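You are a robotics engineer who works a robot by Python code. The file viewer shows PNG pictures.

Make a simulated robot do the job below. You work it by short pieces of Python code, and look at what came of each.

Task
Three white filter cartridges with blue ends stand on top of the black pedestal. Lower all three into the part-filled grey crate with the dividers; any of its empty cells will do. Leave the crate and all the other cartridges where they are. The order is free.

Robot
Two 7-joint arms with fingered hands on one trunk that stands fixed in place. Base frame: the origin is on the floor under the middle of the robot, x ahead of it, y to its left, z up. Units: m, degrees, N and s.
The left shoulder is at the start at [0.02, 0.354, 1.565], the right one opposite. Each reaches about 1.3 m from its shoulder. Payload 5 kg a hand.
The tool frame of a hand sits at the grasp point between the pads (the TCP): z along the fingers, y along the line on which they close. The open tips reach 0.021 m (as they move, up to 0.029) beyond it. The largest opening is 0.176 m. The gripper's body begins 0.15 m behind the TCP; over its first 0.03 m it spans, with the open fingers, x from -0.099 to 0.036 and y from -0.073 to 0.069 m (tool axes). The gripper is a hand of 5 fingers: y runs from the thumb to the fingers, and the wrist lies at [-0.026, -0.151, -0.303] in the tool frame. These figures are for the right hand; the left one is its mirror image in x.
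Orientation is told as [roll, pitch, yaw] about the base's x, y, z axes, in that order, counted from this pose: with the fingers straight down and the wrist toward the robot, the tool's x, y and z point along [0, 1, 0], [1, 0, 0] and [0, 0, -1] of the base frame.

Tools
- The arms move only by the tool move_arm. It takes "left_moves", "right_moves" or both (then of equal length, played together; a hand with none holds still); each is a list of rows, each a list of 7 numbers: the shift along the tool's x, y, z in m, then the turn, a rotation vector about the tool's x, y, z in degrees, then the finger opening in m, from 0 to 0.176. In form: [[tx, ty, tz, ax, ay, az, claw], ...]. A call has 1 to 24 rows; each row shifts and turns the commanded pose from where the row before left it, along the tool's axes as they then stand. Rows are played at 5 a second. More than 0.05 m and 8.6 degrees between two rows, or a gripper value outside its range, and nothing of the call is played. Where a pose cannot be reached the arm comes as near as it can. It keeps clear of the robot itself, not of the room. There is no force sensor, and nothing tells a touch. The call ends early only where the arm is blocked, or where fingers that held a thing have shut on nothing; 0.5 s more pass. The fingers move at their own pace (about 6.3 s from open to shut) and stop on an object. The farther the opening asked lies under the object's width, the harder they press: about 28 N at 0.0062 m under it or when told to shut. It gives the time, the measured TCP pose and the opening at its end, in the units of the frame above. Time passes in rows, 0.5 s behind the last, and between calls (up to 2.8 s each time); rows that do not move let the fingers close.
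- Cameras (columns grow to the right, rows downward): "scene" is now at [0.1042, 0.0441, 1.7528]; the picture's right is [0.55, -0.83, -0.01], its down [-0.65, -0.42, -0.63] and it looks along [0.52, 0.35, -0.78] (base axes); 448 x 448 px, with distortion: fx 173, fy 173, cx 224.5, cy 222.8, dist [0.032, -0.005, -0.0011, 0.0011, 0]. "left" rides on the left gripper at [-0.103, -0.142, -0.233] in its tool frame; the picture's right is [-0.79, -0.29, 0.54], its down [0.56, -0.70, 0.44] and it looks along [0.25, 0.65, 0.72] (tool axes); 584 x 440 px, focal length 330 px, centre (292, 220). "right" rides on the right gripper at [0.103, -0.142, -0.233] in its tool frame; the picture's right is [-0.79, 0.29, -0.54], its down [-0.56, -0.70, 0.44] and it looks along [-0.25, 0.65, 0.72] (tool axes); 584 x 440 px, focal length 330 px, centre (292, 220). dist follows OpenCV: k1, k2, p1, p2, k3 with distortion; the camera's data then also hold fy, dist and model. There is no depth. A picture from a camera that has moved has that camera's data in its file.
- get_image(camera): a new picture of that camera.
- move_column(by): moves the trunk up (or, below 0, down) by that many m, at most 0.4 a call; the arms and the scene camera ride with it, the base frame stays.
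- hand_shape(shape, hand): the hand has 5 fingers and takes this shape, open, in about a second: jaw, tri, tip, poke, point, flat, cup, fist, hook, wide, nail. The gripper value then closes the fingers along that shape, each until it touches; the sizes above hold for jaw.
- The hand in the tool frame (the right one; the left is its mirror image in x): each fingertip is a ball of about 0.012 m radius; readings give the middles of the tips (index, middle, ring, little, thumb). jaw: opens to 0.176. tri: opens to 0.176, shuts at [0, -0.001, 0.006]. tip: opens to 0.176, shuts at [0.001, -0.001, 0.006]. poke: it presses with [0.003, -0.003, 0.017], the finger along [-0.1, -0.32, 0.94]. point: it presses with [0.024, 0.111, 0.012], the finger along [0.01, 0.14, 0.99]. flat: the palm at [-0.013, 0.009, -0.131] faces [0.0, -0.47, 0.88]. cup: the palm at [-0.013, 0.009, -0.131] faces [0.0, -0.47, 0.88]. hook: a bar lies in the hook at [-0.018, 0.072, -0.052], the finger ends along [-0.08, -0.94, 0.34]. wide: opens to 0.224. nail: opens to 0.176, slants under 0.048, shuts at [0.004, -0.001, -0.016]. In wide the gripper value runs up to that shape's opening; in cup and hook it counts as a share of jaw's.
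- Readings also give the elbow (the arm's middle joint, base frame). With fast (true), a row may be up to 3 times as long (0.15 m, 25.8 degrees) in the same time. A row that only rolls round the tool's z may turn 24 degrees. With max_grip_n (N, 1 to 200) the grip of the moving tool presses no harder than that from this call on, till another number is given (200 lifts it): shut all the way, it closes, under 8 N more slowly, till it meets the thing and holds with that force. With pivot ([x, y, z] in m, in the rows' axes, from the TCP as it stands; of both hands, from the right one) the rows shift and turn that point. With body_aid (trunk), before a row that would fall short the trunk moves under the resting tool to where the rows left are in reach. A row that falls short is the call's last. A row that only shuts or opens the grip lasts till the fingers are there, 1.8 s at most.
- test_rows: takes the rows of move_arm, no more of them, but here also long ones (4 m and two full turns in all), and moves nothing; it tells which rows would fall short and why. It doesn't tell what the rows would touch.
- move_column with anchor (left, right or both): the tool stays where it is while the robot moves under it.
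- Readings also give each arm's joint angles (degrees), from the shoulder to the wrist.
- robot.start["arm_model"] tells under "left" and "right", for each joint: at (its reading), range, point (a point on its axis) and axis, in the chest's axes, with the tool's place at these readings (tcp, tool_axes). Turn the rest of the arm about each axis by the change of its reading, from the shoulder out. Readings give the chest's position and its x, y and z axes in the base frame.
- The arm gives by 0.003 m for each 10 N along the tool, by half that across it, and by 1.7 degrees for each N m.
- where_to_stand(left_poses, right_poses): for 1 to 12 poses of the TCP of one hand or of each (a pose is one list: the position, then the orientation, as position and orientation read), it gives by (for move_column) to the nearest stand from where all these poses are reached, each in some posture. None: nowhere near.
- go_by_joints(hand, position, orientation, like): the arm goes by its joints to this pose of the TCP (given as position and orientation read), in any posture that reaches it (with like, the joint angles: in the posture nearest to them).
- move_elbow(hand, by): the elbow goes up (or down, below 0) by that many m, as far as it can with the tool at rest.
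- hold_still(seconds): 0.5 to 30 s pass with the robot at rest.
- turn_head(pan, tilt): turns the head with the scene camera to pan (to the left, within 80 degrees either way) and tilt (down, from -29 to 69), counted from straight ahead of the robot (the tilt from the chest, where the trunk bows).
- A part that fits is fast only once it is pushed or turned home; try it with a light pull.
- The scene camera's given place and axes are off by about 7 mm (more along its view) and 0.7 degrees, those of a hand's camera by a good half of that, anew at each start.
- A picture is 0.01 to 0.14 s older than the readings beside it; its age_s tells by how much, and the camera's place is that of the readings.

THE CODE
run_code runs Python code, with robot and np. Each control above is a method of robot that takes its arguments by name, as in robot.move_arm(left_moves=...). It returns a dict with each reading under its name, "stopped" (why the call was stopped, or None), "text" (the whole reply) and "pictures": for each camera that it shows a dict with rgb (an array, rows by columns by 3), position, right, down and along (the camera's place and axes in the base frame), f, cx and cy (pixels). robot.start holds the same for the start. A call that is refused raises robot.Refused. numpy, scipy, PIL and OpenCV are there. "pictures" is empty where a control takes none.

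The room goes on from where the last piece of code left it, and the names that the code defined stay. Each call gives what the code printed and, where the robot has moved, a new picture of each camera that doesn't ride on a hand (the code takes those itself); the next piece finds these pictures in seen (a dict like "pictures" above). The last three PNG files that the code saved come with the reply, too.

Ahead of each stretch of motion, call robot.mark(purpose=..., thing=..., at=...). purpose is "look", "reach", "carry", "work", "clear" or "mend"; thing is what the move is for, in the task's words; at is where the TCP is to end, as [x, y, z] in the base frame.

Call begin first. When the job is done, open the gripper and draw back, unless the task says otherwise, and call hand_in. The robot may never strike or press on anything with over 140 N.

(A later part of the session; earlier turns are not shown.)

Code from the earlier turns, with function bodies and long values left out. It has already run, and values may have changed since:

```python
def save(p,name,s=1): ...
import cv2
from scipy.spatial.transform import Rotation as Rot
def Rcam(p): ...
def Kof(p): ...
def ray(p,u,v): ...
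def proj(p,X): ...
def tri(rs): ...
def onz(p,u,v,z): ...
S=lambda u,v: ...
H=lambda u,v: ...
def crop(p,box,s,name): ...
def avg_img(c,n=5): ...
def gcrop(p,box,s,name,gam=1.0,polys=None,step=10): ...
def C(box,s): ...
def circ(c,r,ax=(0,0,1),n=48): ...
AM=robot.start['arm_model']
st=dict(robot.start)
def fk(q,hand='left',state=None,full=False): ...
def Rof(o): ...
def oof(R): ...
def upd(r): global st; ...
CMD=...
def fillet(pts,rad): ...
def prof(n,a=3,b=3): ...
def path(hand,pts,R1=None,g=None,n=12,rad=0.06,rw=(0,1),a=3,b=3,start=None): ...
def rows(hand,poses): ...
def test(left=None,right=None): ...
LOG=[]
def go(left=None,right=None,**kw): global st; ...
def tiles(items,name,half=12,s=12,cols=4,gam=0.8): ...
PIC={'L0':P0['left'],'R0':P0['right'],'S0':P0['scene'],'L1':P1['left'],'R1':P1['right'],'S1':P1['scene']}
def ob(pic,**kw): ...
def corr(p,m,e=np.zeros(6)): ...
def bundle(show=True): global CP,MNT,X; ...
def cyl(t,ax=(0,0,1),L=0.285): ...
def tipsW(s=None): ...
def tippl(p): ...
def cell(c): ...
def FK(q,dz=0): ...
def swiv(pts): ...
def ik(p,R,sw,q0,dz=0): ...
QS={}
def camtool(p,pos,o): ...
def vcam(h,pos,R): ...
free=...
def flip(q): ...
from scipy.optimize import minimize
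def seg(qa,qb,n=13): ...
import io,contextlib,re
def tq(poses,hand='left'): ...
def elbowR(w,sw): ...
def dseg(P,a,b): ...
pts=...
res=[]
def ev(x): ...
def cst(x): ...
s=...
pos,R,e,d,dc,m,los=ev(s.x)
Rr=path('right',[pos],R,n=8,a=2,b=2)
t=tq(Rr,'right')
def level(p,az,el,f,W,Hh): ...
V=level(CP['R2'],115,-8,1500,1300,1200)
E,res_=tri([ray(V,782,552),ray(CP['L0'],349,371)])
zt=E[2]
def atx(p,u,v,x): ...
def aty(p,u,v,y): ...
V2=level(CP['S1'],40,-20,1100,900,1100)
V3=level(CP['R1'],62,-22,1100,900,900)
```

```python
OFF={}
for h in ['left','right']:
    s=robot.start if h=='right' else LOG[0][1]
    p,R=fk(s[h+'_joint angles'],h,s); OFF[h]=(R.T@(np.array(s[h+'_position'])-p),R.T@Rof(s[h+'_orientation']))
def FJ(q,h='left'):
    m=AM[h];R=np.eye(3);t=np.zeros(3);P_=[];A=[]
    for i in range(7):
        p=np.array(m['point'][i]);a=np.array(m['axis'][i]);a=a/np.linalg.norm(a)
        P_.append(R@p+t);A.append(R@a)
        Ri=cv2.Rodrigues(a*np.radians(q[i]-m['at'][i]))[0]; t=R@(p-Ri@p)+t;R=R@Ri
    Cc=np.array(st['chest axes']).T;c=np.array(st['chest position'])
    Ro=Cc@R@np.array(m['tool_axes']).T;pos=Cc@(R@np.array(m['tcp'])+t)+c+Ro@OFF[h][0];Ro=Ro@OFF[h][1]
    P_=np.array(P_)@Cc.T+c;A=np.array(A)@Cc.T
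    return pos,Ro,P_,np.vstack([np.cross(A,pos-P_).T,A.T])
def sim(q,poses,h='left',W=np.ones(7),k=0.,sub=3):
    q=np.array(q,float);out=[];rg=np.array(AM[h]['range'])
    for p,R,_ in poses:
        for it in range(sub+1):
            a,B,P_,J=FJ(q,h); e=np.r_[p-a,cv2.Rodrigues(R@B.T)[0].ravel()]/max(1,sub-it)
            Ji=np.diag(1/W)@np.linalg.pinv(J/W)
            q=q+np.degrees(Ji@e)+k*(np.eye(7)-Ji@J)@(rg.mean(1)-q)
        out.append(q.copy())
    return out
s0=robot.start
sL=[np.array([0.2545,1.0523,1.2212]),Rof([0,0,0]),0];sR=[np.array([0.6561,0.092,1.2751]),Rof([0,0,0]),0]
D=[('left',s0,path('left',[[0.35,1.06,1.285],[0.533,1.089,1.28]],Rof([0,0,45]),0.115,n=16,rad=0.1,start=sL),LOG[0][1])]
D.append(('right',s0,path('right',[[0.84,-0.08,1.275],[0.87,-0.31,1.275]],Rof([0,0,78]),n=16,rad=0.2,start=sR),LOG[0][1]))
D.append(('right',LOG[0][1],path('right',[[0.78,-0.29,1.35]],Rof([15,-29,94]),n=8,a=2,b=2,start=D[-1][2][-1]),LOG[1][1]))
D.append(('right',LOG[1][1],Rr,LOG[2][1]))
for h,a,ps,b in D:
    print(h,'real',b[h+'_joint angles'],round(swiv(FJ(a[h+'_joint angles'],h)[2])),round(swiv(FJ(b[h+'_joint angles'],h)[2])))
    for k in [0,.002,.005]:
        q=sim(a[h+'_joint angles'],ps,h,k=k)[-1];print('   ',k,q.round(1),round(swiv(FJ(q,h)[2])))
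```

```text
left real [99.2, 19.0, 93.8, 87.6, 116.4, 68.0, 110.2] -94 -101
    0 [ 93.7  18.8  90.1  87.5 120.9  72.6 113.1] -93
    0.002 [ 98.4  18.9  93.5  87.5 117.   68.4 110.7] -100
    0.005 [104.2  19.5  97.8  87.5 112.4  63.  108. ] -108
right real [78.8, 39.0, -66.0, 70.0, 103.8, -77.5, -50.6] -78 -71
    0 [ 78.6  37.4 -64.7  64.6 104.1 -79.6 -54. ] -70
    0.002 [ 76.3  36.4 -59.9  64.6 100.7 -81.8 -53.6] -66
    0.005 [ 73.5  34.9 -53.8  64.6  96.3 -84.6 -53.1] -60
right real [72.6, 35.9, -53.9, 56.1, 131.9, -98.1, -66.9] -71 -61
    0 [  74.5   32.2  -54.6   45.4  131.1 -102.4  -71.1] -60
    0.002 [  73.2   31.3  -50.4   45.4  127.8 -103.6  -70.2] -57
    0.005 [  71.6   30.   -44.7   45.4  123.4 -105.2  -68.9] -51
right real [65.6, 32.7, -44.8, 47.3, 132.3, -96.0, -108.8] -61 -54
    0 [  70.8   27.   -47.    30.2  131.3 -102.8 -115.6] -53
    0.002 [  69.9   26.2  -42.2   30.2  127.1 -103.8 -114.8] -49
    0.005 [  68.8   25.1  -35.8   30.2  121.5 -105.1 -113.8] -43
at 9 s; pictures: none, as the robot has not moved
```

```python
CC=Rot.from_euler('y',0.0297).as_matrix(); C0=np.array([0.0445,-0.002,1.564])
def FJ(q,h='left'):
    m=AM[h];R=np.eye(3);t=np.zeros(3);P_=[];A=[]
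    for i in range(7):
        p=np.array(m['point'][i]);a=np.array(m['axis'][i]);a=a/np.linalg.norm(a)
        P_.append(R@p+t);A.append(R@a)
        Ri=cv2.Rodrigues(a*np.radians(q[i]-m['at'][i]))[0]; t=R@(p-Ri@p)+t;R=R@Ri
    Ro=CC@R@np.array(m['tool_axes']).T;pos=CC@(R@np.array(m['tcp'])+t)+C0
    P_=np.array(P_)@CC.T+C0;A=np.array(A)@CC.T
    return pos,Ro,P_,np.vstack([np.cross(A,pos-P_).T,A.T])
for h,a,ps,b in D:
    f=FJ(b[h+'_joint angles'],h)
    print(h,'real',b[h+'_joint angles'],round(swiv(f[2])),'fk err',f[0]-b[h+'_position'],oof(f[1])-b[h+'_orientation'])
    for k in [0,.001,.002]:
        q=sim(a[h+'_joint angles'],ps,h,k=k)[-1];print('   ',k,q.round(1),round(swiv(FJ(q,h)[2])))
def FK(q,dz=0): return FJ(q)[:3]
def show(qs,every=3):
    for i,q in enumerate(qs):
        if i%every==every-1 or i==len(qs)-1:
            f=FJ(q);print('  ',i,f[0].round(2),q.round(0),'sw',round(swiv(f[2])),'el',f[2][3].round(2))
for sw in [-70,-40,-25]:
  for mid,yaw in [([.8,.85],0),([1.0,.7],0)]:
    s=[np.array([.536,1.089,1.26]),Rof([0,0,45]),0]
    q,_=ik(s[0],s[1],sw,flip(QS[-40]))
    ps=path('left',[[*mid,1.26],[.807,.197,1.25]],Rof([0,0,yaw]),n=24,rad=.4,start=s)
    print(sw,mid,q.round(0));show(sim(q,ps,k=.001),4)
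```

```text
left real [99.2, 19.0, 93.8, 87.6, 116.4, 68.0, 110.2] -100 fk err [ 0.0004 -0.0005 -0.0005] [-0.1292  0.0608 -0.0537]
    0 [ 93.9  18.8  90.1  87.6 120.7  72.4 113. ] -93
    0.001 [ 96.3  18.8  91.8  87.6 118.8  70.3 111.8] -96
    0.002 [ 98.5  18.9  93.5  87.6 117.   68.3 110.6] -99
right real [78.8, 39.0, -66.0, 70.0, 103.8, -77.5, -50.6] -71 fk err [-0.0012 -0.0002  0.0015] [-0.0612  0.0567 -0.0223]
    0 [ 78.3  38.6 -65.2  69.9 103.1 -78.1 -50.4] -71
    0.001 [ 77.   38.1 -62.8  69.9 101.4 -79.2 -50.2] -69
    0.002 [ 75.9  37.6 -60.4  69.9  99.8 -80.3 -50. ] -67
right real [72.6, 35.9, -53.9, 56.1, 131.9, -98.1, -66.9] -61 fk err [-0.0007 -0.0006  0.0014] [-0.0317  0.0573 -0.0875]
    0 [ 72.8  35.6 -54.5  55.7 132.1 -97.9 -67. ] -62
    0.001 [ 72.   35.1 -52.4  55.7 130.6 -98.6 -66.5] -60
    0.002 [ 71.3  34.7 -50.5  55.7 129.2 -99.2 -65.9] -58
right real [65.6, 32.7, -44.8, 47.3, 132.3, -96.0, -108.8] -54 fk err [-0.0005 -0.001   0.0003] [ 0.0867  0.1617 -0.2179]
    0 [  65.6   32.4  -44.8   47.   132.2  -96.  -109. ] -54
    0.001 [  64.9   31.9  -42.5   47.   130.4  -96.6 -108.5] -52
    0.002 [  64.3   31.3  -40.4   47.   128.6  -97.3 -107.9] -50
-70 [0.8, 0.85] [ 77.  20.  80.  87. -44. -84. -57.]
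   3 [0.61 1.01 1.26] [ 76.  11.  77.  91. -44. -85. -56.] sw -69 el [0.51 0.49 1.45]
   7 [0.71 0.85 1.26] [ 75.  -4.  74.  97. -45. -85. -54.] sw -68 el [0.53 0.35 1.44]
   11 [0.78 0.68 1.26] [ 73. -19.  69. 103. -46. -85. -53.] sw -68 el [0.51 0.22 1.43]
   15 [0.8  0.49 1.25] [ 70. -36.  64. 108. -49. -84. -50.] sw -69 el [0.45 0.09 1.43]
   19 [0.81 0.31 1.25] [ 66. -51.  59. 110. -52. -80. -47.] sw -71 el [ 0.36 -0.02  1.44]
   23 [0.81 0.2  1.25] [ 64. -59.  56. 107. -55. -76. -43.] sw -73 el [ 0.3  -0.06  1.45]
-70 [1.0, 0.7] [ 77.  20.  80.  87. -44. -84. -57.]
   3 [0.63 1.01 1.26] [ 77.  11.  77.  89. -45. -84. -54.] sw -69 el [0.51 0.49 1.45]
   7 [0.78 0.88 1.26] [ 77.  -0.  73.  86. -46. -80. -48.] sw -68 el [0.53 0.38 1.45]
   11 [0.88 0.7  1.26] [ 76. -13.  69.  85. -48. -79. -44.] sw -67 el [0.52 0.27 1.45]
   15 [0.9  0.5  1.26] [ 73. -29.  65.  92. -49. -79. -42.] sw -67 el [0.48 0.14 1.44]
   19 [0.85 0.31 1.25] [ 68. -48.  60. 103. -52. -78. -43.] sw -70 el [0.38 0.01 1.44]
   23 [0.81 0.2  1.25] [ 63. -59.  56. 107. -54. -76. -43.] sw -73 el [ 0.3  -0.06  1.45]
-40 [0.8, 0.85] [ 56.  26.  65.  87. -23. -96. -39.]
   3 [0.61 1.01 1.26] [ 57.  19.  60.  91. -24. -97. -38.] sw -39 el [0.43 0.54 1.32]
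   7 [0.71 0.85 1.26] [ 56.   6.  53.  97. -25. -99. -35.] sw -38 el [0.46 0.43 1.3 ]
   11 [0.78 0.68 1.26] [  54.   -7.   44.  103.  -27. -100.  -33.] sw -38 el [0.45 0.32 1.28]
   15 [0.8  0.49 1.25] [  49.  -20.   35.  108.  -31. -101.  -30.] sw -38 el [0.42 0.2  1.27]
   19 [0.81 0.31 1.25] [ 44. -32.  24. 110. -35. -98. -27.] sw -39 el [0.36 0.1  1.27]
   23 [0.81 0.2  1.25] [ 41. -38.  17. 107. -37. -96. -24.] sw -40 el [0.32 0.05 1.28]
-40 [1.0, 0.7] [ 56.  26.  65.  87. -23. -96. -39.]
   3 [0.63 1.01 1.26] [ 57.  19.  60.  89. -24. -96. -37.] sw -39 el [0.44 0.54 1.32]
   7 [0.78 0.88 1.26] [ 59.   9.  51.  86. -26. -93. -31.] sw -38 el [0.47 0.46 1.33]
   11 [0.88 0.7  1.26] [ 60.  -3.  44.  85. -28. -91. -27.] sw -38 el [0.48 0.36 1.33]
   15 [0.9  0.5  1.26] [ 56. -16.  36.  92. -30. -93. -25.] sw -38 el [0.46 0.24 1.31]
   19 [0.85 0.31 1.25] [ 47. -30.  26. 103. -34. -96. -25.] sw -39 el [0.38 0.11 1.29]
   23 [0.81 0.2  1.25] [ 41. -39.  18. 107. -38. -95. -25.] sw -41 el [0.32 0.05 1.28]
-25 [0.8, 0.85] [ 46.  31.  59.  87. -11. -99. -29.]
   3 [0.61 1.01 1.26] [  47.   24.   53.   91.  -12. -100.  -27.] sw -24 el [0.38 0.59 1.28]
   7 [0.71 0.85 1.26] [  48.   13.   44.   97.  -13. -103.  -24.] sw -23 el [0.41 0.49 1.26]
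   11 [0.78 0.68 1.26] [  46.    2.   34.  103.  -16. -105.  -21.] sw -22 el [0.42 0.39 1.24]
   15 [0.8  0.49 1.25] [  43.   -9.   23.  108.  -19. -106.  -18.] sw -22 el [0.4  0.29 1.22]
   19 [0.81 0.31 1.25] [  39.  -19.   12.  110.  -23. -106.  -14.] sw -22 el [0.36 0.2  1.22]
   23 [0.81 0.2  1.25] [  38.  -24.    4.  107.  -25. -104.  -11.] sw -22 el [0.34 0.15 1.22]
-25 [1.0, 0.7] [ 46.  31.  59.  87. -11. -99. -29.]
   3 [0.63 1.01 1.26] [ 48.  25.  52.  89. -12. -99. -26.] sw -24 el [0.38 0.59 1.28]
   7 [0.78 0.88 1.26] [ 52.  15.  42.  86. -14. -96. -21.] sw -23 el [0.43 0.51 1.29]
   11 [0.88 0.7  1.26] [ 53.   5.  33.  85. -17. -95. -17.] sw -23 el [0.45 0.42 1.29]
   15 [0.9  0.5  1.26] [ 50.  -7.  24.  92. -19. -98. -15.] sw -22 el [0.44 0.31 1.27]
   19 [0.85 0.31 1.25] [  43.  -19.   13.  103.  -23. -102.  -13.] sw -23 el [0.39 0.2  1.23]
   23 [0.81 0.2  1.25] [  38.  -25.    5.  107.  -26. -103.  -12.] sw -23 el [0.34 0.14 1.22]
at 9 s; pictures: none, as the robot has not moved
```

```python
q0=np.array(st['left_joint angles'])
q1,c=ik(np.array([.6466,1.0324,1.30]),Rof([0,0,45]),-50,flip(QS[-40]));print(q1,c)
def cost(qm):
    c=0
    for a,b in((q0,qm),(qm,q1)):
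        p,dev,hp,el,F=seg(a,b,9)
        c+=np.linalg.norm(np.diff(p,axis=0),axis=1).sum()+.5*np.linalg.norm(np.diff(el,axis=0),axis=1).sum()+20*max(0,dev-.14)+50*max(0,1.272-hp[...,2].min())+np.linalg.norm(b-a)/250+10*max(0,.42-el[:,0].min())+10*max(0,hp[...,0].max()-.95)+10*max(0,hp[...,1].max()-1.35)+10*max(0,.36-hp[...,0].min())
    return c+.1*max(0,6-qm[1])+.05*max(0,15-abs(qm[5]))
sols=[]
for j6 in(20,-20):
    qm=(q0+q1)/2; qm[3]=75; qm[5]=j6
    s=minimize(cost,qm,method='Powell',options=dict(maxfev=1500,xtol=.1)); s=minimize(cost,s.x,method='Nelder-Mead',options=dict(maxfev=800)); sols.append(s)
    print(s.fun,s.x.round(0))
    for a,b in((q0,s.x),(s.x,q1)):
        p,dev,hp,el,F=seg(a,b,7); print(' dev',dev)
        for i in range(7): print('   ',p[i].round(3),oof(F[i][1]).round(0),'minz',hp[i,:,2].min().round(3),'el',el[i].round(2),'wr',F[i][2][5].round(2))
```

```text
[ 67.7294  17.3554  62.8693  84.1536 -36.4502 -90.1168 -36.9918] 2.242822289601167e-22
2.5614840466998783 [89. 13. 75. 44. 57. 37. 38.]
 dev 0.10766097526714774
    [0.531 1.089 1.28 ] [-0. -0. 45.] minz 1.273 el [0.5  0.55 1.63] wr [0.41 1.   1.58]
    [0.525 1.124 1.295] [20.  8. 30.] minz 1.274 el [0.5  0.54 1.62] wr [0.47 1.   1.61]
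    [0.532 1.166 1.334] [38. 21. 19.] minz 1.295 el [0.51 0.53 1.61] wr [0.54 1.   1.63]
    [0.563 1.204 1.394] [55. 38. 11.] minz 1.338 el [0.51 0.53 1.59] wr [0.61 0.98 1.64]
    [0.625 1.228 1.466] [76. 57. 11.] minz 1.398 el [0.51 0.52 1.58] wr [0.68 0.95 1.65]
    [0.716 1.228 1.537] [122.  73.  38.] minz 1.441 el [0.52 0.51 1.57] wr [0.74 0.91 1.64]
    [0.832 1.195 1.594] [-156.   68.  103.] minz 1.49 el [0.52 0.5  1.56] wr [0.81 0.86 1.63]
 dev 0.1396518740994581
    [0.832 1.195 1.594] [-156.   68.  103.] minz 1.49 el [0.52 0.5  1.56] wr [0.81 0.86 1.63]
    [0.85  1.208 1.693] [-131.   37.  114.] minz 1.576 el [0.52 0.51 1.53] wr [0.76 0.89 1.61]
    [0.898 1.175 1.716] [-112.    6.  113.] minz 1.588 el [0.51 0.51 1.5 ] wr [0.71 0.92 1.59]
    [0.932 1.135 1.648] [-87. -19. 102.] minz 1.569 el [0.51 0.52 1.48] wr [0.66 0.94 1.59]
    [0.906 1.106 1.52 ] [-52. -30.  78.] minz 1.482 el [0.5  0.52 1.45] wr [0.61 0.95 1.59]
    [0.803 1.08  1.388] [-19. -21.  55.] minz 1.358 el [0.49 0.53 1.42] wr [0.57 0.95 1.59]
    [0.647 1.032 1.3  ] [-0.  0. 45.] minz 1.293 el [0.48 0.53 1.4 ] wr [0.52 0.94 1.6 ]
2.566190432279254 [87.  6. 78. 56. 69. 23. 37.]
 dev 0.10895351171272032
    [0.531 1.089 1.28 ] [-0. -0. 45.] minz 1.273 el [0.5  0.55 1.63] wr [0.41 1.   1.58]
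    [0.526 1.126 1.293] [20.  6. 32.] minz 1.274 el [0.51 0.53 1.61] wr [0.47 0.99 1.6 ]
    [0.537 1.166 1.331] [40. 17. 22.] minz 1.296 el [0.51 0.52 1.6 ] wr [0.53 0.98 1.61]
    [0.573 1.2   1.389] [59. 31. 15.] minz 1.339 el [0.52 0.5  1.59] wr [0.6  0.95 1.62]
    [0.639 1.216 1.459] [81. 46. 15.] minz 1.398 el [0.53 0.48 1.57] wr [0.66 0.92 1.62]
    [0.735 1.205 1.53 ] [114.  60.  28.] minz 1.441 el [0.53 0.46 1.56] wr [0.73 0.88 1.61]
    [0.852 1.159 1.59 ] [166.  64.  61.] minz 1.484 el [0.53 0.44 1.54] wr [0.78 0.83 1.6 ]
 dev 0.14086856243054033
    [0.852 1.159 1.59 ] [166.  64.  61.] minz 1.484 el [0.53 0.44 1.54] wr [0.78 0.83 1.6 ]
    [0.854 1.164 1.695] [-145.   39.   97.] minz 1.579 el [0.53 0.46 1.52] wr [0.74 0.86 1.59]
    [0.896 1.126 1.72 ] [-119.    9.  104.] minz 1.585 el [0.52 0.47 1.49] wr [0.69 0.89 1.58]
    [0.932 1.088 1.651] [-92. -16.  97.] minz 1.562 el [0.51 0.49 1.47] wr [0.65 0.92 1.58]
    [0.909 1.068 1.521] [-56. -28.  76.] minz 1.486 el [0.5  0.5  1.44] wr [0.6  0.93 1.58]
    [0.807 1.058 1.387] [-21. -21.  55.] minz 1.358 el [0.49 0.52 1.42] wr [0.56 0.94 1.59]
    [0.647 1.032 1.3  ] [-0.  0. 45.] minz 1.293 el [0.48 0.53 1.4 ] wr [0.52 0.94 1.6 ]
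at 9 s; pictures: none, as the robot has not moved
```

```python
print('table corner',tri([ray(CP['L1'],*H(654,97)),ray(V2,250,600),ray(V3,220,319)]))
print('table corner2',tri([ray(V2,503,695),ray(V3,350,408)]))
for uv in [(488,124),(455,5),(570,170)]:
    o,d=ray(CP['R2'],*uv);print(uv,[aty(CP['R2'],*uv,y).round(2).tolist() for y in (0,.3,.6,1.1)])
qm=sols[0].x
pl=[]
for a,b in((q0,qm),(qm,q1)):
    p,dev,hp,el,F=seg(a,b,25)
    for k in range(hp.shape[1]): pl.append((hp[:,k],'red'))
    print(hp.reshape(-1,3).min(0),hp.reshape(-1,3).max(0))
gcrop(CP['R2'],(0,0,584,440),2,'a.png',.8,pl,step=50)
gcrop(CP['S0'],(0,0,300,220),4,'b.png',.8,pl,step=50)
```

```text
table corner (array([1.2924, 1.5212, 0.9708]), [0.0022, 0.0026, 0.0006])
table corner2 (array([1.3056, 0.9471, 0.971 ]), [0.0051, 0.0051])
(488, 124) [[0.85, 0.0, 1.71], [0.87, 0.3, 1.9], [0.9, 0.6, 2.09], [0.94, 1.1, 2.41]]
(455, 5) [[0.64, 0.0, 1.75], [0.56, 0.3, 1.97], [0.48, 0.6, 2.19], [0.34, 1.1, 2.55]]
(570, 170) [[0.99, 0.0, 1.79], [1.09, 0.3, 2.03], [1.19, 0.6, 2.27], [1.35, 1.1, 2.66]]
[0.4622 0.9141 1.2713] [0.8941 1.2508 1.6628]
[0.583  0.8592 1.293 ] [0.9505 1.2658 1.7438]
at 9 s; pictures: a.png, b.png
```

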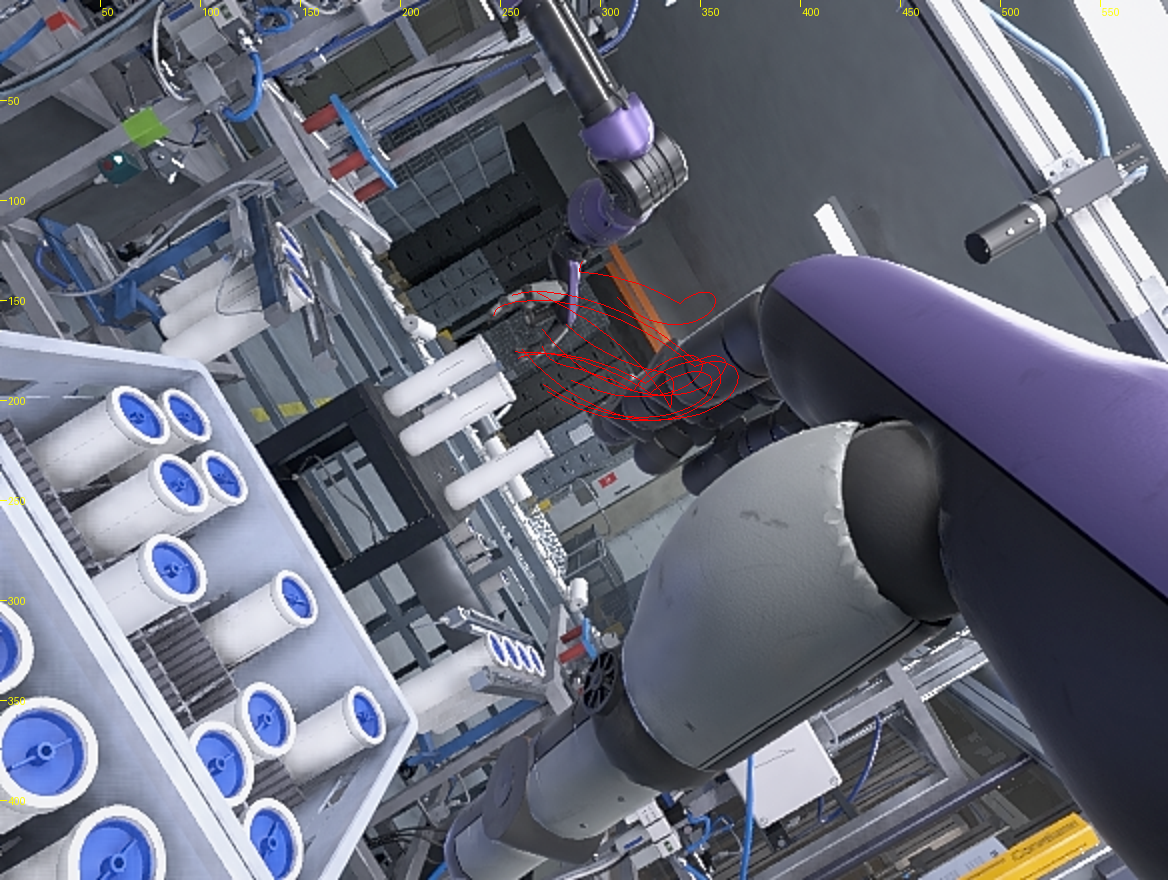

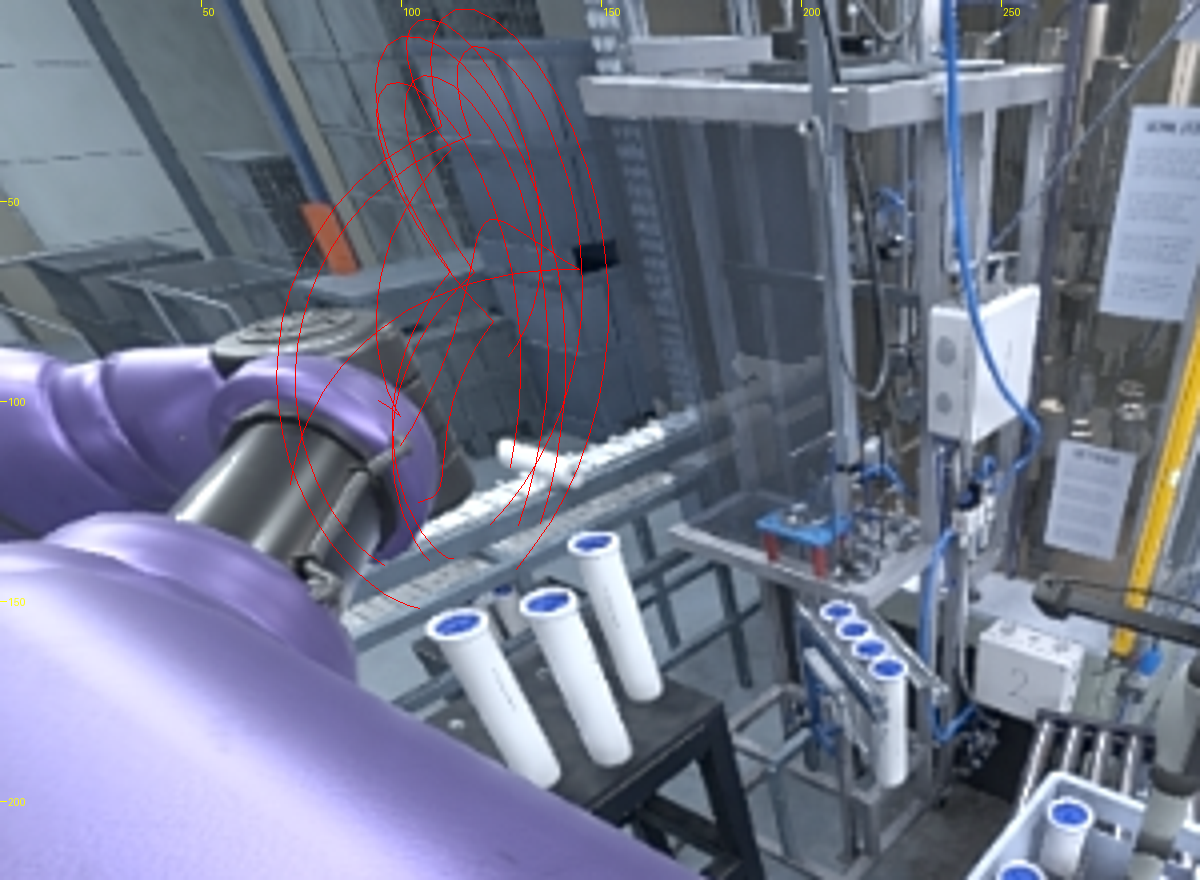

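```python
def gj(q,p=None,R=None):
    global st
    f=FJ(q); p=f[0] if p is None else np.array(p,float); R=f[1] if R is None else R
    r=robot.go_by_joints(hand='left',position=[float(v) for v in p],orientation=[float(v) for v in oof(R)],like=[float(v) for v in q])
    st={**st,**{k:v for k,v in r.items() if k!='pictures'}}
    CMD['left']=[p,Rof(oof(R)),CMD['left'][2]];LOG.append((list(CMD['left']),dict(st)))
    print('stopped:',r['stopped'],'t',r['time_s'],'cmd',p,oof(R).round(1),'meas',st['left_position'],st['left_orientation'],'w',st['left_gripper_width'],'\n like',np.round(q,1),'q',st['left_joint angles'],'elbow',st['left_elbow'])
    extra=[l for l in r['text'].split('\n') if not re.match(r'(left_|right_|time_s|trunk|chest|head)',l)]
    if extra: print(extra)
    return r
robot.mark(purpose='reach',thing='middle white filter cartridge on the pedestal (wrist turned over so the arm also reaches the crate)',at=[.6466,1.0324,1.30])
r=gj(qm)
```

```text
stopped: None t 11.4 cmd [0.8321 1.1945 1.5941] [-156.    68.3  102.5] meas [0.8348, 1.1949, 1.5922] [-155.3, 68.6, 103.5] w 0.1156 
 like [89.1 13.1 74.7 44.2 57.4 37.3 37.8] q [90.6, 13.3, 77.5, 42.8, 52.1, 37.6, 40.5] elbow [0.4997, 0.5027, 1.5777]
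at 11 s; pictures: scene
```

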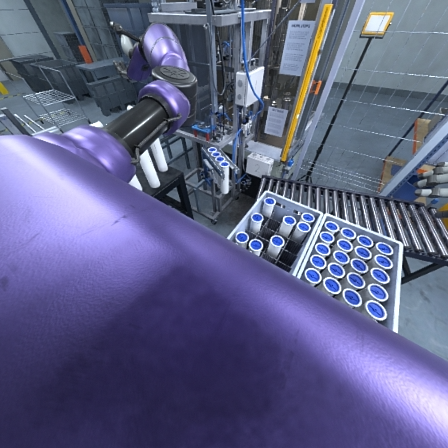

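```python
print(r['text']); print({k:v for k,v in seen['scene'].items() if k!='rgb'}); print({k:v for k,v in PIC['S1'].items() if k!='rgb'})
f=FJ(st['left_joint angles']);print(f[0],f[2][3])
f=FJ(st['right_joint angles'],'right');print(f[0],f[2][3])
p=robot.get_image(camera='right')['pictures']['right'];save(p,'a.png',2)
save(seen['scene'],'b.png',2.5)
```

```text
time_s: 11.4
left_position: [0.8348, 1.1949, 1.5922]
left_orientation: [-155.3, 68.6, 103.5]
left_gripper_width: 0.1156
left_shape: tri
left_fingertips: [[-0.0151, 0.0686, 0.0069], [0.0162, 0.0702, 0.0073], [0.0439, -0.011, -0.0965], [0.0631, -0.0136, -0.1079], [0.0001, -0.0727, 0.005]]
left_joint angles: [90.6, 13.3, 77.5, 42.8, 52.1, 37.6, 40.5]
left_elbow: [0.4997, 0.5027, 1.5777]
right_position: [0.8613, -0.2907, 1.2954]
right_orientation: [-29.4, -35.9, 122.4]
right_gripper_width: 0.1755
right_shape: jaw
right_fingertips: [[0.0099, 0.0995, 0.0061], [-0.0193, 0.1004, 0.006], [-0.0483, 0.101, -0.0004], [-0.075, 0.0976, -0.0317], [0.0005, -0.1005, 0.0037]]
right_joint angles: [65.7, 32.9, -45.1, 47.6, 132.5, -95.7, -108.7]
right_elbow: [0.4288, -0.6035, 1.4086]
trunk travel left (down, up): [-0.722, 0.079]
chest position: [0.0225, 0.0004, 1.5648]
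chest axes: [[0.9999, 0.0, -0.0157], [0.0, 1.0, 0.0001], [0.0157, -0.0001, 0.9999]]
head pan, tilt: [34.3, 51.0]
{'position': array([0.1031, 0.0457, 1.7515]), 'right': array([ 0.5636, -0.826 , -0.0083]), 'down': array([-0.651 , -0.438 , -0.6199]), 'along': array([ 0.5084,  0.3548, -0.7846]), 'f': 173.0, 'cx': 224.5, 'cy': 222.8, 'fy': 173.0, 'dist': array([ 0.032 , -0.005 , -0.0011,  0.0011,  0.    ]), 'model': 'radial', 'age_s': 0.033}
{'position': array([0.1035, 0.0447, 1.7522]), 'right': array([ 0.5587, -0.8293, -0.0086]), 'down': array([-0.6471, -0.4294, -0.63  ]), 'along': array([ 0.5188,  0.3575, -0.7766]), 'f': 173.0, 'cx': 224.5, 'cy': 222.8, 'fy': 173.0, 'dist': array([ 0.032 , -0.005 , -0.0011,  0.0011,  0.    ]), 'model': 'radial', 'age_s': 0.02}
[0.8315 1.1948 1.5942] [0.5195 0.5028 1.5698]
[ 0.8604 -0.2928  1.2981] [ 0.4452 -0.6046  1.404 ]
at 11 s; pictures: a.png, b.png
```

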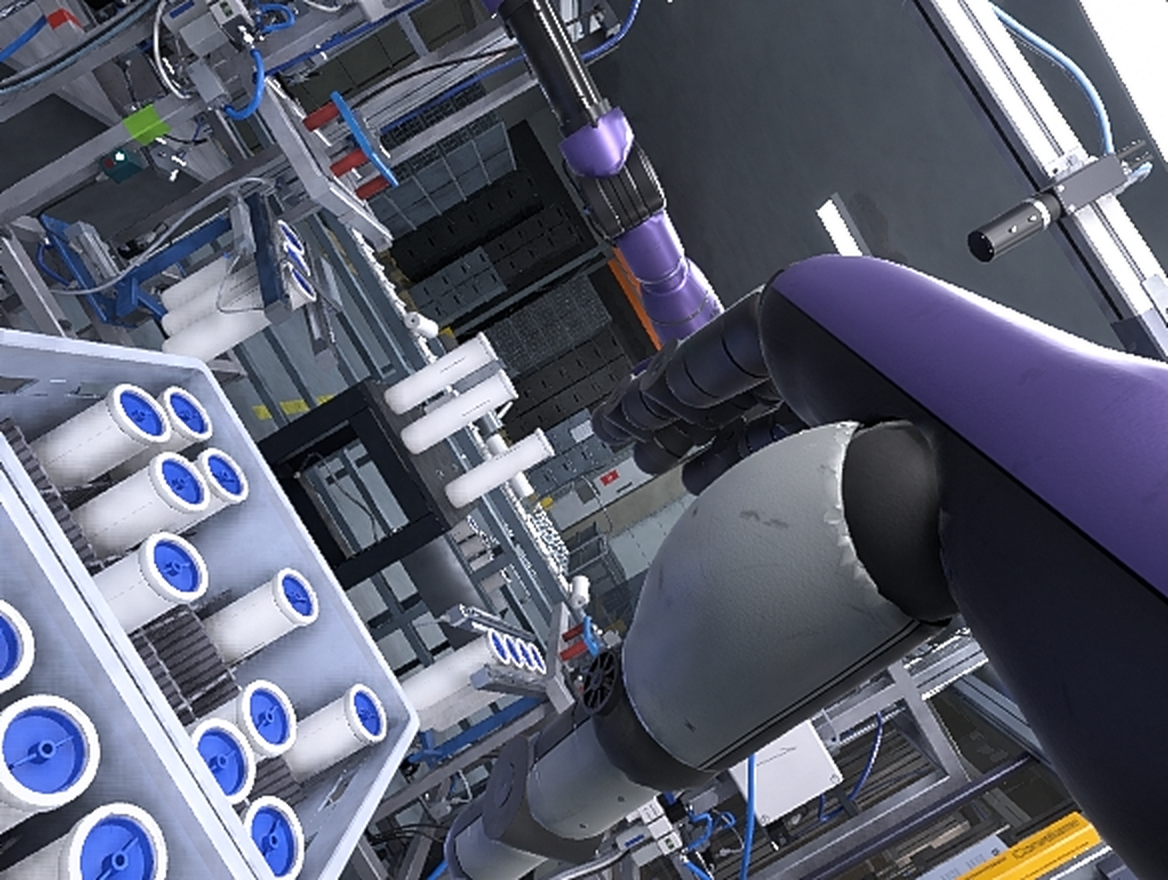

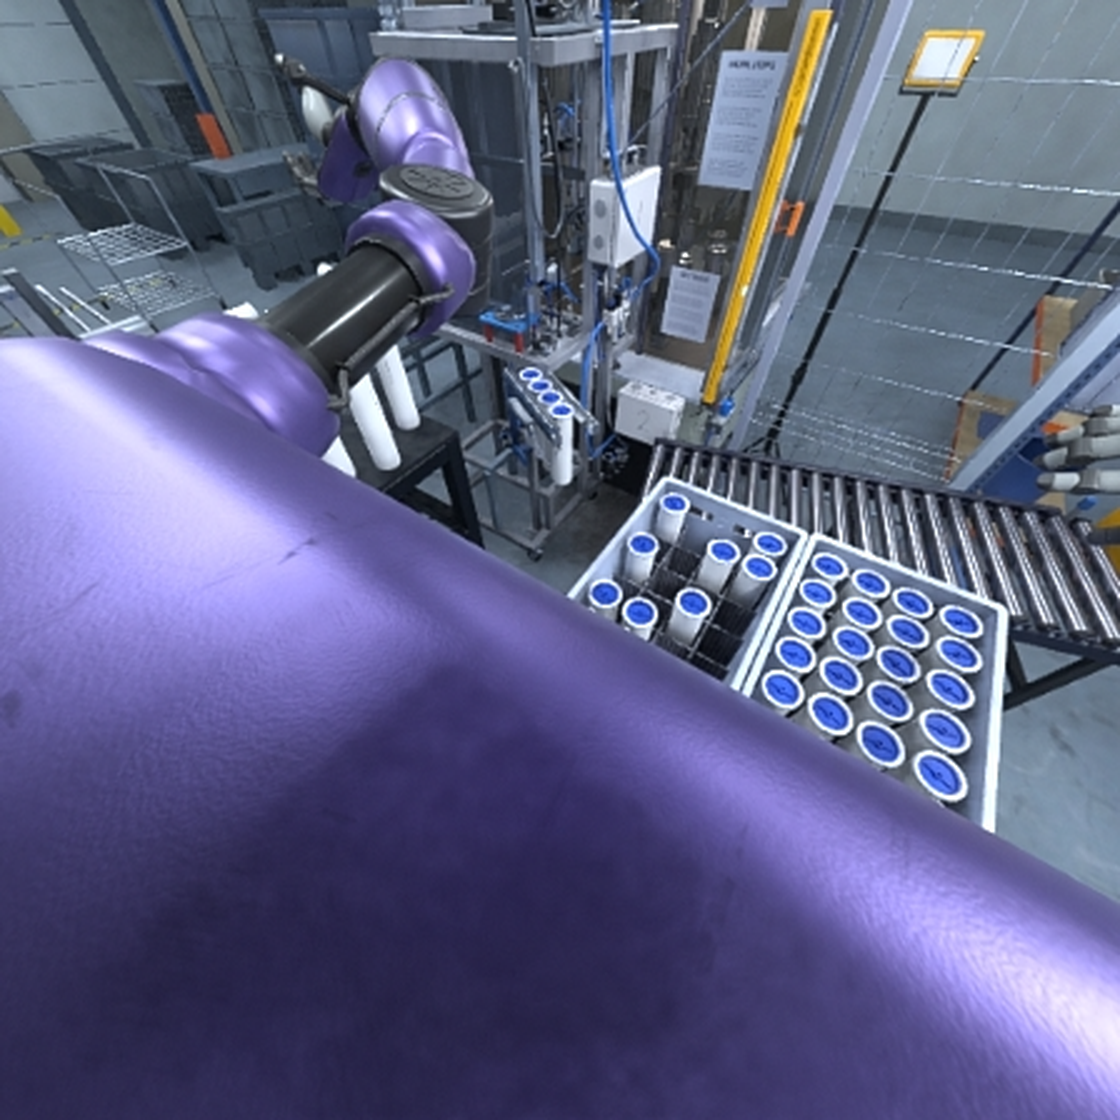

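```python
p,dev,hp,el,F=seg(np.array(st['left_joint angles']),q1,25);print(dev,hp.reshape(-1,3).min(0),hp.reshape(-1,3).max(0))
robot.mark(purpose='reach',thing='middle white filter cartridge on the pedestal',at=[.6466,1.0324,1.30])
r=gj(q1,[.6466,1.0324,1.30],Rof([0,0,45]))
PIC['L2']=avg_img('left');CP['L2']=corr(PIC['L2'],MNT['L'])
gcrop(CP['L2'],(150,40,500,420),3,'a.png',1.2,sum([cyl(X[k]) for k in ['c1','c2','c3']],[]),step=20)
tiles([(k,PIC['L2'],proj(CP['L2'],X[k])[0]) for k in ['c2','c3']],'b.png')
```

```text
0.13088016028619867 [0.583  0.8592 1.293 ] [0.9511 1.2688 1.7366]
stopped: None t 16.3 cmd [0.6466 1.0324 1.3   ] [ 0.  0. 45.] meas [0.6486, 1.0331, 1.2978] [0.1, -0.1, 45.1] w 0.1156 
 like [ 67.7  17.4  62.9  84.2 -36.5 -90.1 -37. ] q [66.6, 17.7, 61.8, 84.4, -35.1, -90.7, -35.9] elbow [0.4554, 0.5367, 1.3943]
at 16 s; pictures: scene, a.png, b.png
```

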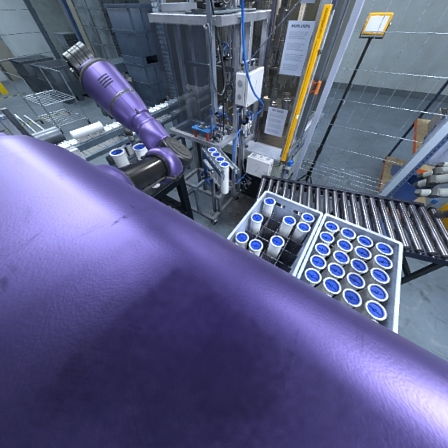

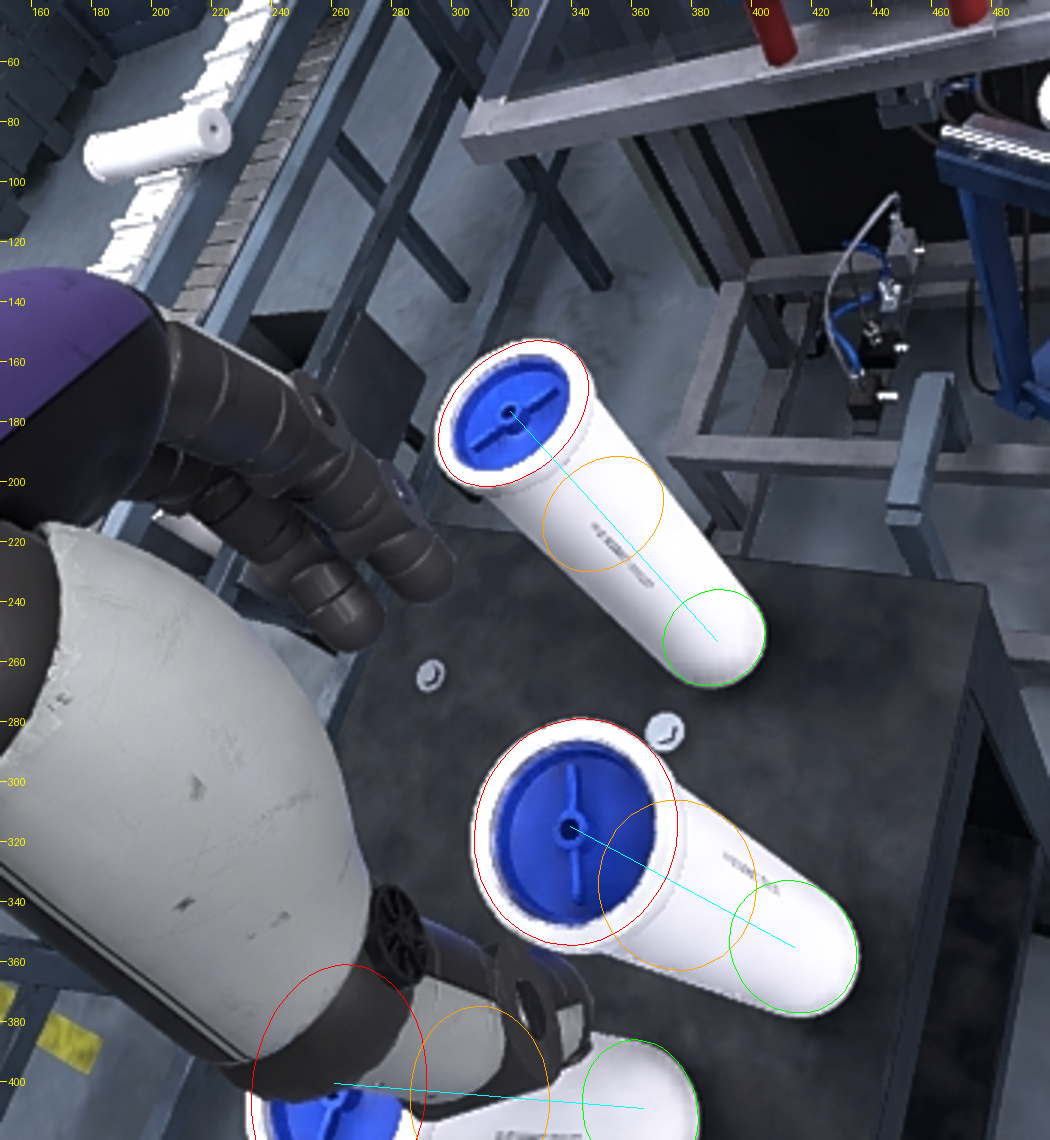

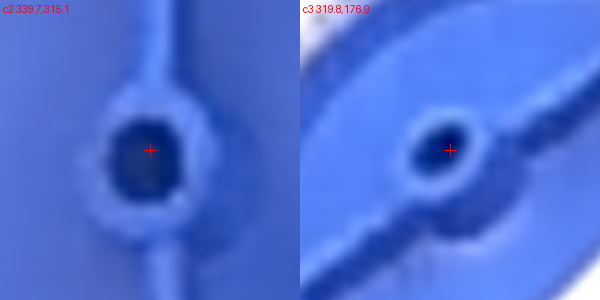

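```python
ob('L2',c2=(339.3,316.0),c3=(319.1,177.0)); bundle(['c1','c2','c3'])
for c,ys in [('B5',[-15,0,15]),('B4',[-40,0]),('C4',[-55,-75,-90]),('D3',[5]),('D2',[5]),('B3',[45])]:
    print(c,[(yaw,tq([[np.array([.6466,1.0324,1.19]),Rof([0,0,45]),.115],[np.array([.6466,1.0324,1.25]),Rof([0,0,45]),.115],[np.array([.85,.65,1.25]),Rof([0,0,(45+yaw)/2]),.115],[np.r_[cell(c),1.23],Rof([0,0,yaw]),.115],[np.r_[cell(c),.865],Rof([0,0,yaw]),.115]])) for yaw in ys])
qa,_=ik(np.array([.66,1.01,1.28]),Rof([0,0,45]),-48,st['left_joint angles'])
for c,yaw in [('B5',0),('C4',-60),('D3',5)]:
  for sw in [15,40]:
    qb,_=ik(np.r_[cell(c),1.25],Rof([0,0,yaw]),sw,[50,15,-30,100,10,-100,30])
    p,dev,hp,el,F=seg(qa,qb,7); print(c,sw,qb.round(0),' dev',dev)
    for i in range(7): print('   ',p[i].round(3),oof(F[i][1]).round(0),'el',el[i].round(2))
```

```text
c1 [0.5355 1.0892 1.2135] [0.0021 0.0022 0.0032] {'L0': 0.1, 'L1': 0.0, 'S0': 0.1}
c2 [0.646  1.0321 1.2133] [0.0023 0.0025 0.0032] {'L0': 0.4, 'L1': 0.2, 'S0': 0.2, 'L2': 0.1}
c3 [0.8141 1.126  1.2135] [0.0027 0.0029 0.0032] {'L0': 0.4, 'L1': 0.2, 'S0': 0.1, 'L2': 0.2}
L [ 0.0001 -0.0009  0.0018] [0.0321 0.1864 0.1452]
R [-0.     -0.0009 -0.0023] [ 0.2379 -0.0108  0.0215]
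S [-0.0004  0.0005  0.0103] [0.0433 0.1032 0.0083]
cost 18.501979912248498
B5 [(-15, 'OK'), (0, 'OK'), (15, 'OK')]
B4 [(-40, 'OK'), (0, 'OK')]
C4 [(-55, 'OK'), (-75, 'OK'), (-90, 'OK')]
D3 [(5, 'OK')]
D2 [(5, 'OK')]
B3 [(45, 'OK')]
B5 15 [  48.    3.  -18.   92.    6. -101.   19.]  dev 0.19154215879098618
    [0.66 1.01 1.28] [-0. -0. 45.] el [0.48 0.51 1.37]
    [0.754 0.941 1.342] [ 1. -5. 40.] el [0.47 0.49 1.36]
    [0.842 0.833 1.378] [ 2. -9. 34.] el [0.47 0.47 1.34]
    [0.91  0.693 1.385] [  2. -10.  26.] el [0.47 0.44 1.31]
    [0.948 0.531 1.363] [ 1. -9. 17.] el [0.46 0.42 1.29]
    [0.946 0.361 1.316] [ 1. -5.  8.] el [0.45 0.39 1.27]
    [0.899 0.197 1.25 ] [0. 0. 0.] el [0.43 0.37 1.25]
B5 40 [ 56.  18. -38.  92.  25. -96.  37.]  dev 0.3002173343940063
    [0.66 1.01 1.28] [-0. -0. 45.] el [0.48 0.51 1.37]
    [0.767 0.957 1.399] [ -0. -11.  41.] el [0.47 0.51 1.37]
    [0.869 0.844 1.479] [ -1. -18.  35.] el [0.47 0.51 1.36]
    [0.946 0.686 1.504] [ -1. -20.  25.] el [0.47 0.5  1.35]
    [0.983 0.508 1.469] [ -0. -18.  15.] el [0.47 0.5  1.34]
    [0.969 0.337 1.379] [ -0. -11.   7.] el [0.46 0.49 1.33]
    [0.899 0.197 1.25 ] [ 0. -0. -0.] el [0.45 0.49 1.31]
C4 15 [  48.    4.  -17.   92.   43. -103.  -25.]  dev 0.2442922776366608
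    [0.66 1.01 1.28] [-0. -0. 45.] el [0.48 0.51 1.37]
    [0.772 0.931 1.349] [ 2. -8. 31.] el [0.47 0.49 1.36]
    [0.869 0.802 1.389] [  5. -12.  15.] el [0.47 0.47 1.34]
    [0.931 0.635 1.395] [  8. -13.  -4.] el [0.47 0.45 1.32]
    [0.945 0.449 1.368] [  8. -10. -22.] el [0.46 0.43 1.29]
    [0.903 0.265 1.316] [  6.  -5. -41.] el [0.45 0.4  1.27]
    [0.807 0.107 1.25 ] [  0.   0. -60.] el [0.43 0.38 1.25]
C4 40 [ 56.  20. -36.  92.  61. -88. -14.]  dev 0.35539023135907305
    [0.66 1.01 1.28] [-0. -0. 45.] el [0.48 0.51 1.37]
    [0.786 0.955 1.41 ] [  3. -14.  32.] el [0.47 0.51 1.37]
    [0.897 0.823 1.499] [  9. -23.  14.] el [0.47 0.51 1.36]
    [0.97  0.637 1.523] [ 14. -24.  -7.] el [0.47 0.51 1.35]
    [0.985 0.431 1.477] [ 15. -19. -27.] el [0.46 0.51 1.34]
    [0.929 0.244 1.377] [ 11. -10. -45.] el [0.46 0.5  1.33]
    [0.807 0.107 1.25 ] [  0.   0. -60.] el [0.45 0.5  1.31]
D3 15 [  40.   -8.  -34.  110.   -9. -117.   35.]  dev 0.21728469586429436
    [0.66 1.01 1.28] [-0. -0. 45.] el [0.48 0.51 1.37]
    [0.747 0.911 1.341] [ 2. -4. 42.] el [0.47 0.48 1.34]
    [0.826 0.766 1.372] [ 3. -6. 37.] el [0.47 0.43 1.31]
    [0.875 0.586 1.371] [ 3. -7. 30.] el [0.45 0.39 1.28]
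    [0.876 0.387 1.343] [ 3. -6. 22.] el [0.43 0.35 1.25]
    [0.823 0.191 1.299] [ 1. -4. 13.] el [0.41 0.3  1.22]
    [0.715 0.017 1.25 ] [0. 0. 5.] el [0.37 0.26 1.2 ]
D3 40 [  53.    6.  -50.  110.   15. -116.   58.]  dev 0.3287937033623655
    [0.66 1.01 1.28] [-0. -0. 45.] el [0.48 0.51 1.37]
    [0.767 0.921 1.402] [-2. -9. 43.] el [0.48 0.49 1.36]
    [0.861 0.765 1.481] [ -4. -15.  38.] el [0.48 0.47 1.35]
    [0.916 0.563 1.5  ] [ -5. -17.  30.] el [0.48 0.45 1.34]
    [0.913 0.348 1.46 ] [ -5. -14.  21.] el [0.47 0.43 1.32]
    [0.843 0.155 1.37 ] [-4. -8. 12.] el [0.46 0.4  1.3 ]
    [0.715 0.017 1.25 ] [0. 0. 5.] el [0.45 0.38 1.27]
at 16 s; pictures: scene
```

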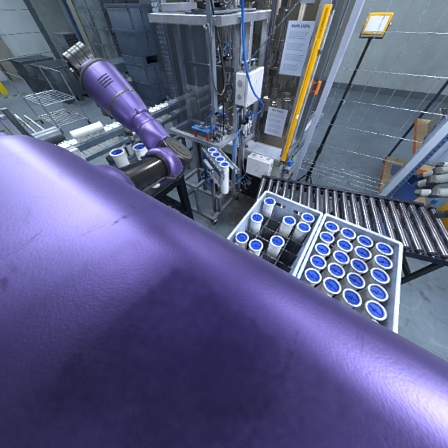

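```python
g=np.array([X['c2'][0]-.0015,X['c2'][1]-.001,1.191])
robot.mark(purpose='reach',thing='middle white filter cartridge on the pedestal',at=g.tolist())
r=go(path('left',[g],g=0.10,n=6,a=1,b=3))
def look(name):
    PIC[name]=avg_img({'L':'left','R':'right','S':'scene'}[name[0]],3);CP[name]=corr(PIC[name],MNT[name[0]]);return CP[name]
p=look('L3')
gcrop(p,(200,150,460,420),4,'a.png',1,cyl(X['c2'])+tippl(p),step=20)
print('centre in tool',Rof(st['left_orientation']).T@(X['c2']-st['left_position']))
q=look('R3');Vv=level(q,96,-5,3000,900,1000);gcrop(Vv,(0,0,900,1000),1,'b.png',.6,step=100)
```

```text
left 6 rows; max step 0.0288 0.0
stopped: None t 18.0
left cmd [0.6445 1.0311 1.191 ] [ 0.  0. 45.] meas [0.6464, 1.0327, 1.1896] [0.1, 0.0, 45.0] w 0.0996 
  q [59.5, 15.0, 67.5, 84.2, -30.6, -84.0, -36.5] elbow [0.4332, 0.5126, 1.3367] 
  tips [[-0.0148, 0.0628, 0.0073], [0.0142, 0.0626, 0.0072], [0.0426, -0.0128, -0.0975], [0.0631, -0.0136, -0.1079], [0.0, -0.0641, 0.0069]]
chest [0.0223, 0.0007, 1.5645]
centre in tool [-0.0001 -0.0007 -0.0237]
at 18 s; pictures: scene, a.png, b.png
```

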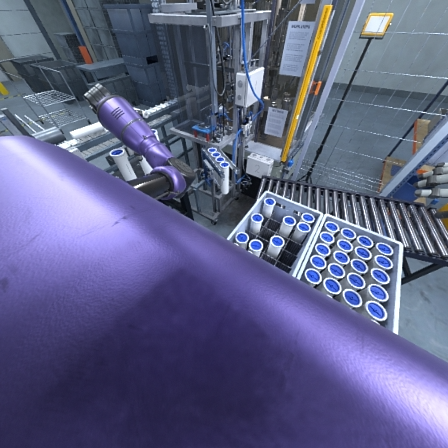

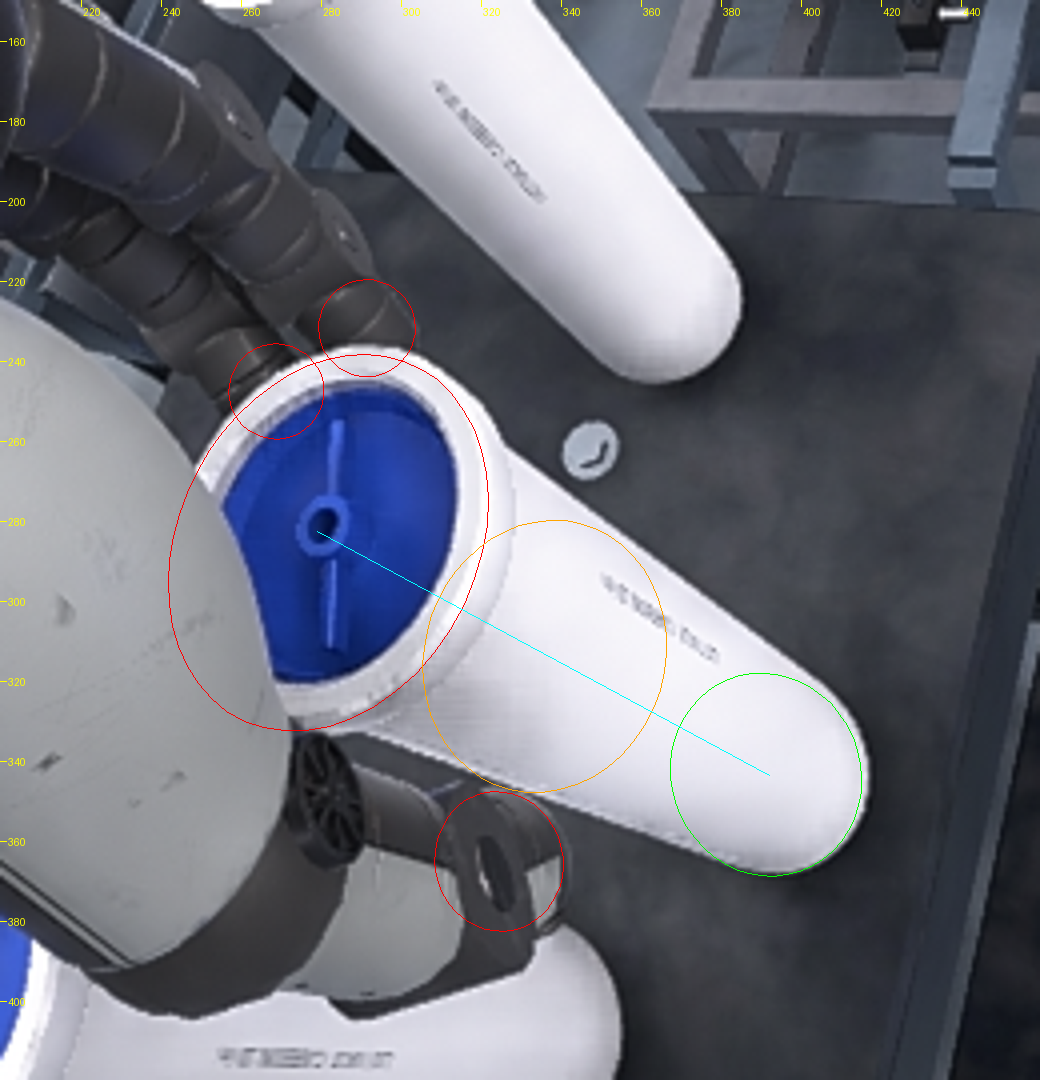

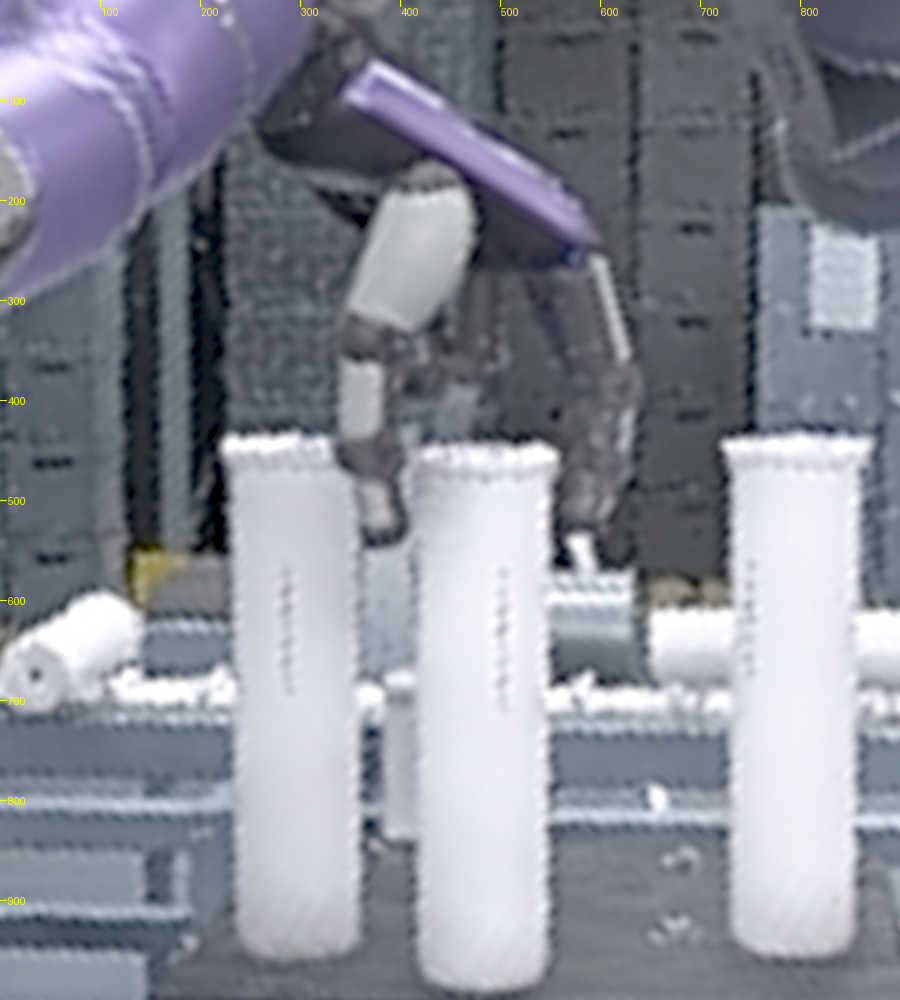

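```python
def grip(g,n=1): return [[CMD['left'][0],CMD['left'][1],g]]*n
r=go(grip(0.05))
p=look('L4')
gcrop(p,(200,150,460,420),4,'a.png',1,cyl(X['c2'])+tippl(p),step=20)
q=look('R4');Vv=level(q,96,-5,3000,900,1000);gcrop(Vv,(0,0,900,1000),1,'b.png',.6,step=100)
```

```text
left 1 rows; max step 0.0 0.0
stopped: None t 19.5
left cmd [0.6445 1.0311 1.191 ] [ 0.  0. 45.] meas [0.6469, 1.0331, 1.1893] [0.1, -0.1, 45.0] w 0.0599 
  q [59.5, 15.0, 67.5, 84.2, -30.5, -83.8, -36.5] elbow [0.4332, 0.5126, 1.3367] 
  tips [[-0.0155, 0.0421, 0.0069], [0.0155, 0.0391, 0.0061], [0.043, -0.0126, -0.1044], [0.0627, -0.0124, -0.1163], [-0.0001, -0.0465, 0.0053]]
chest [0.0224, 0.0007, 1.5644]
at 19 s; pictures: scene, a.png, b.png
```

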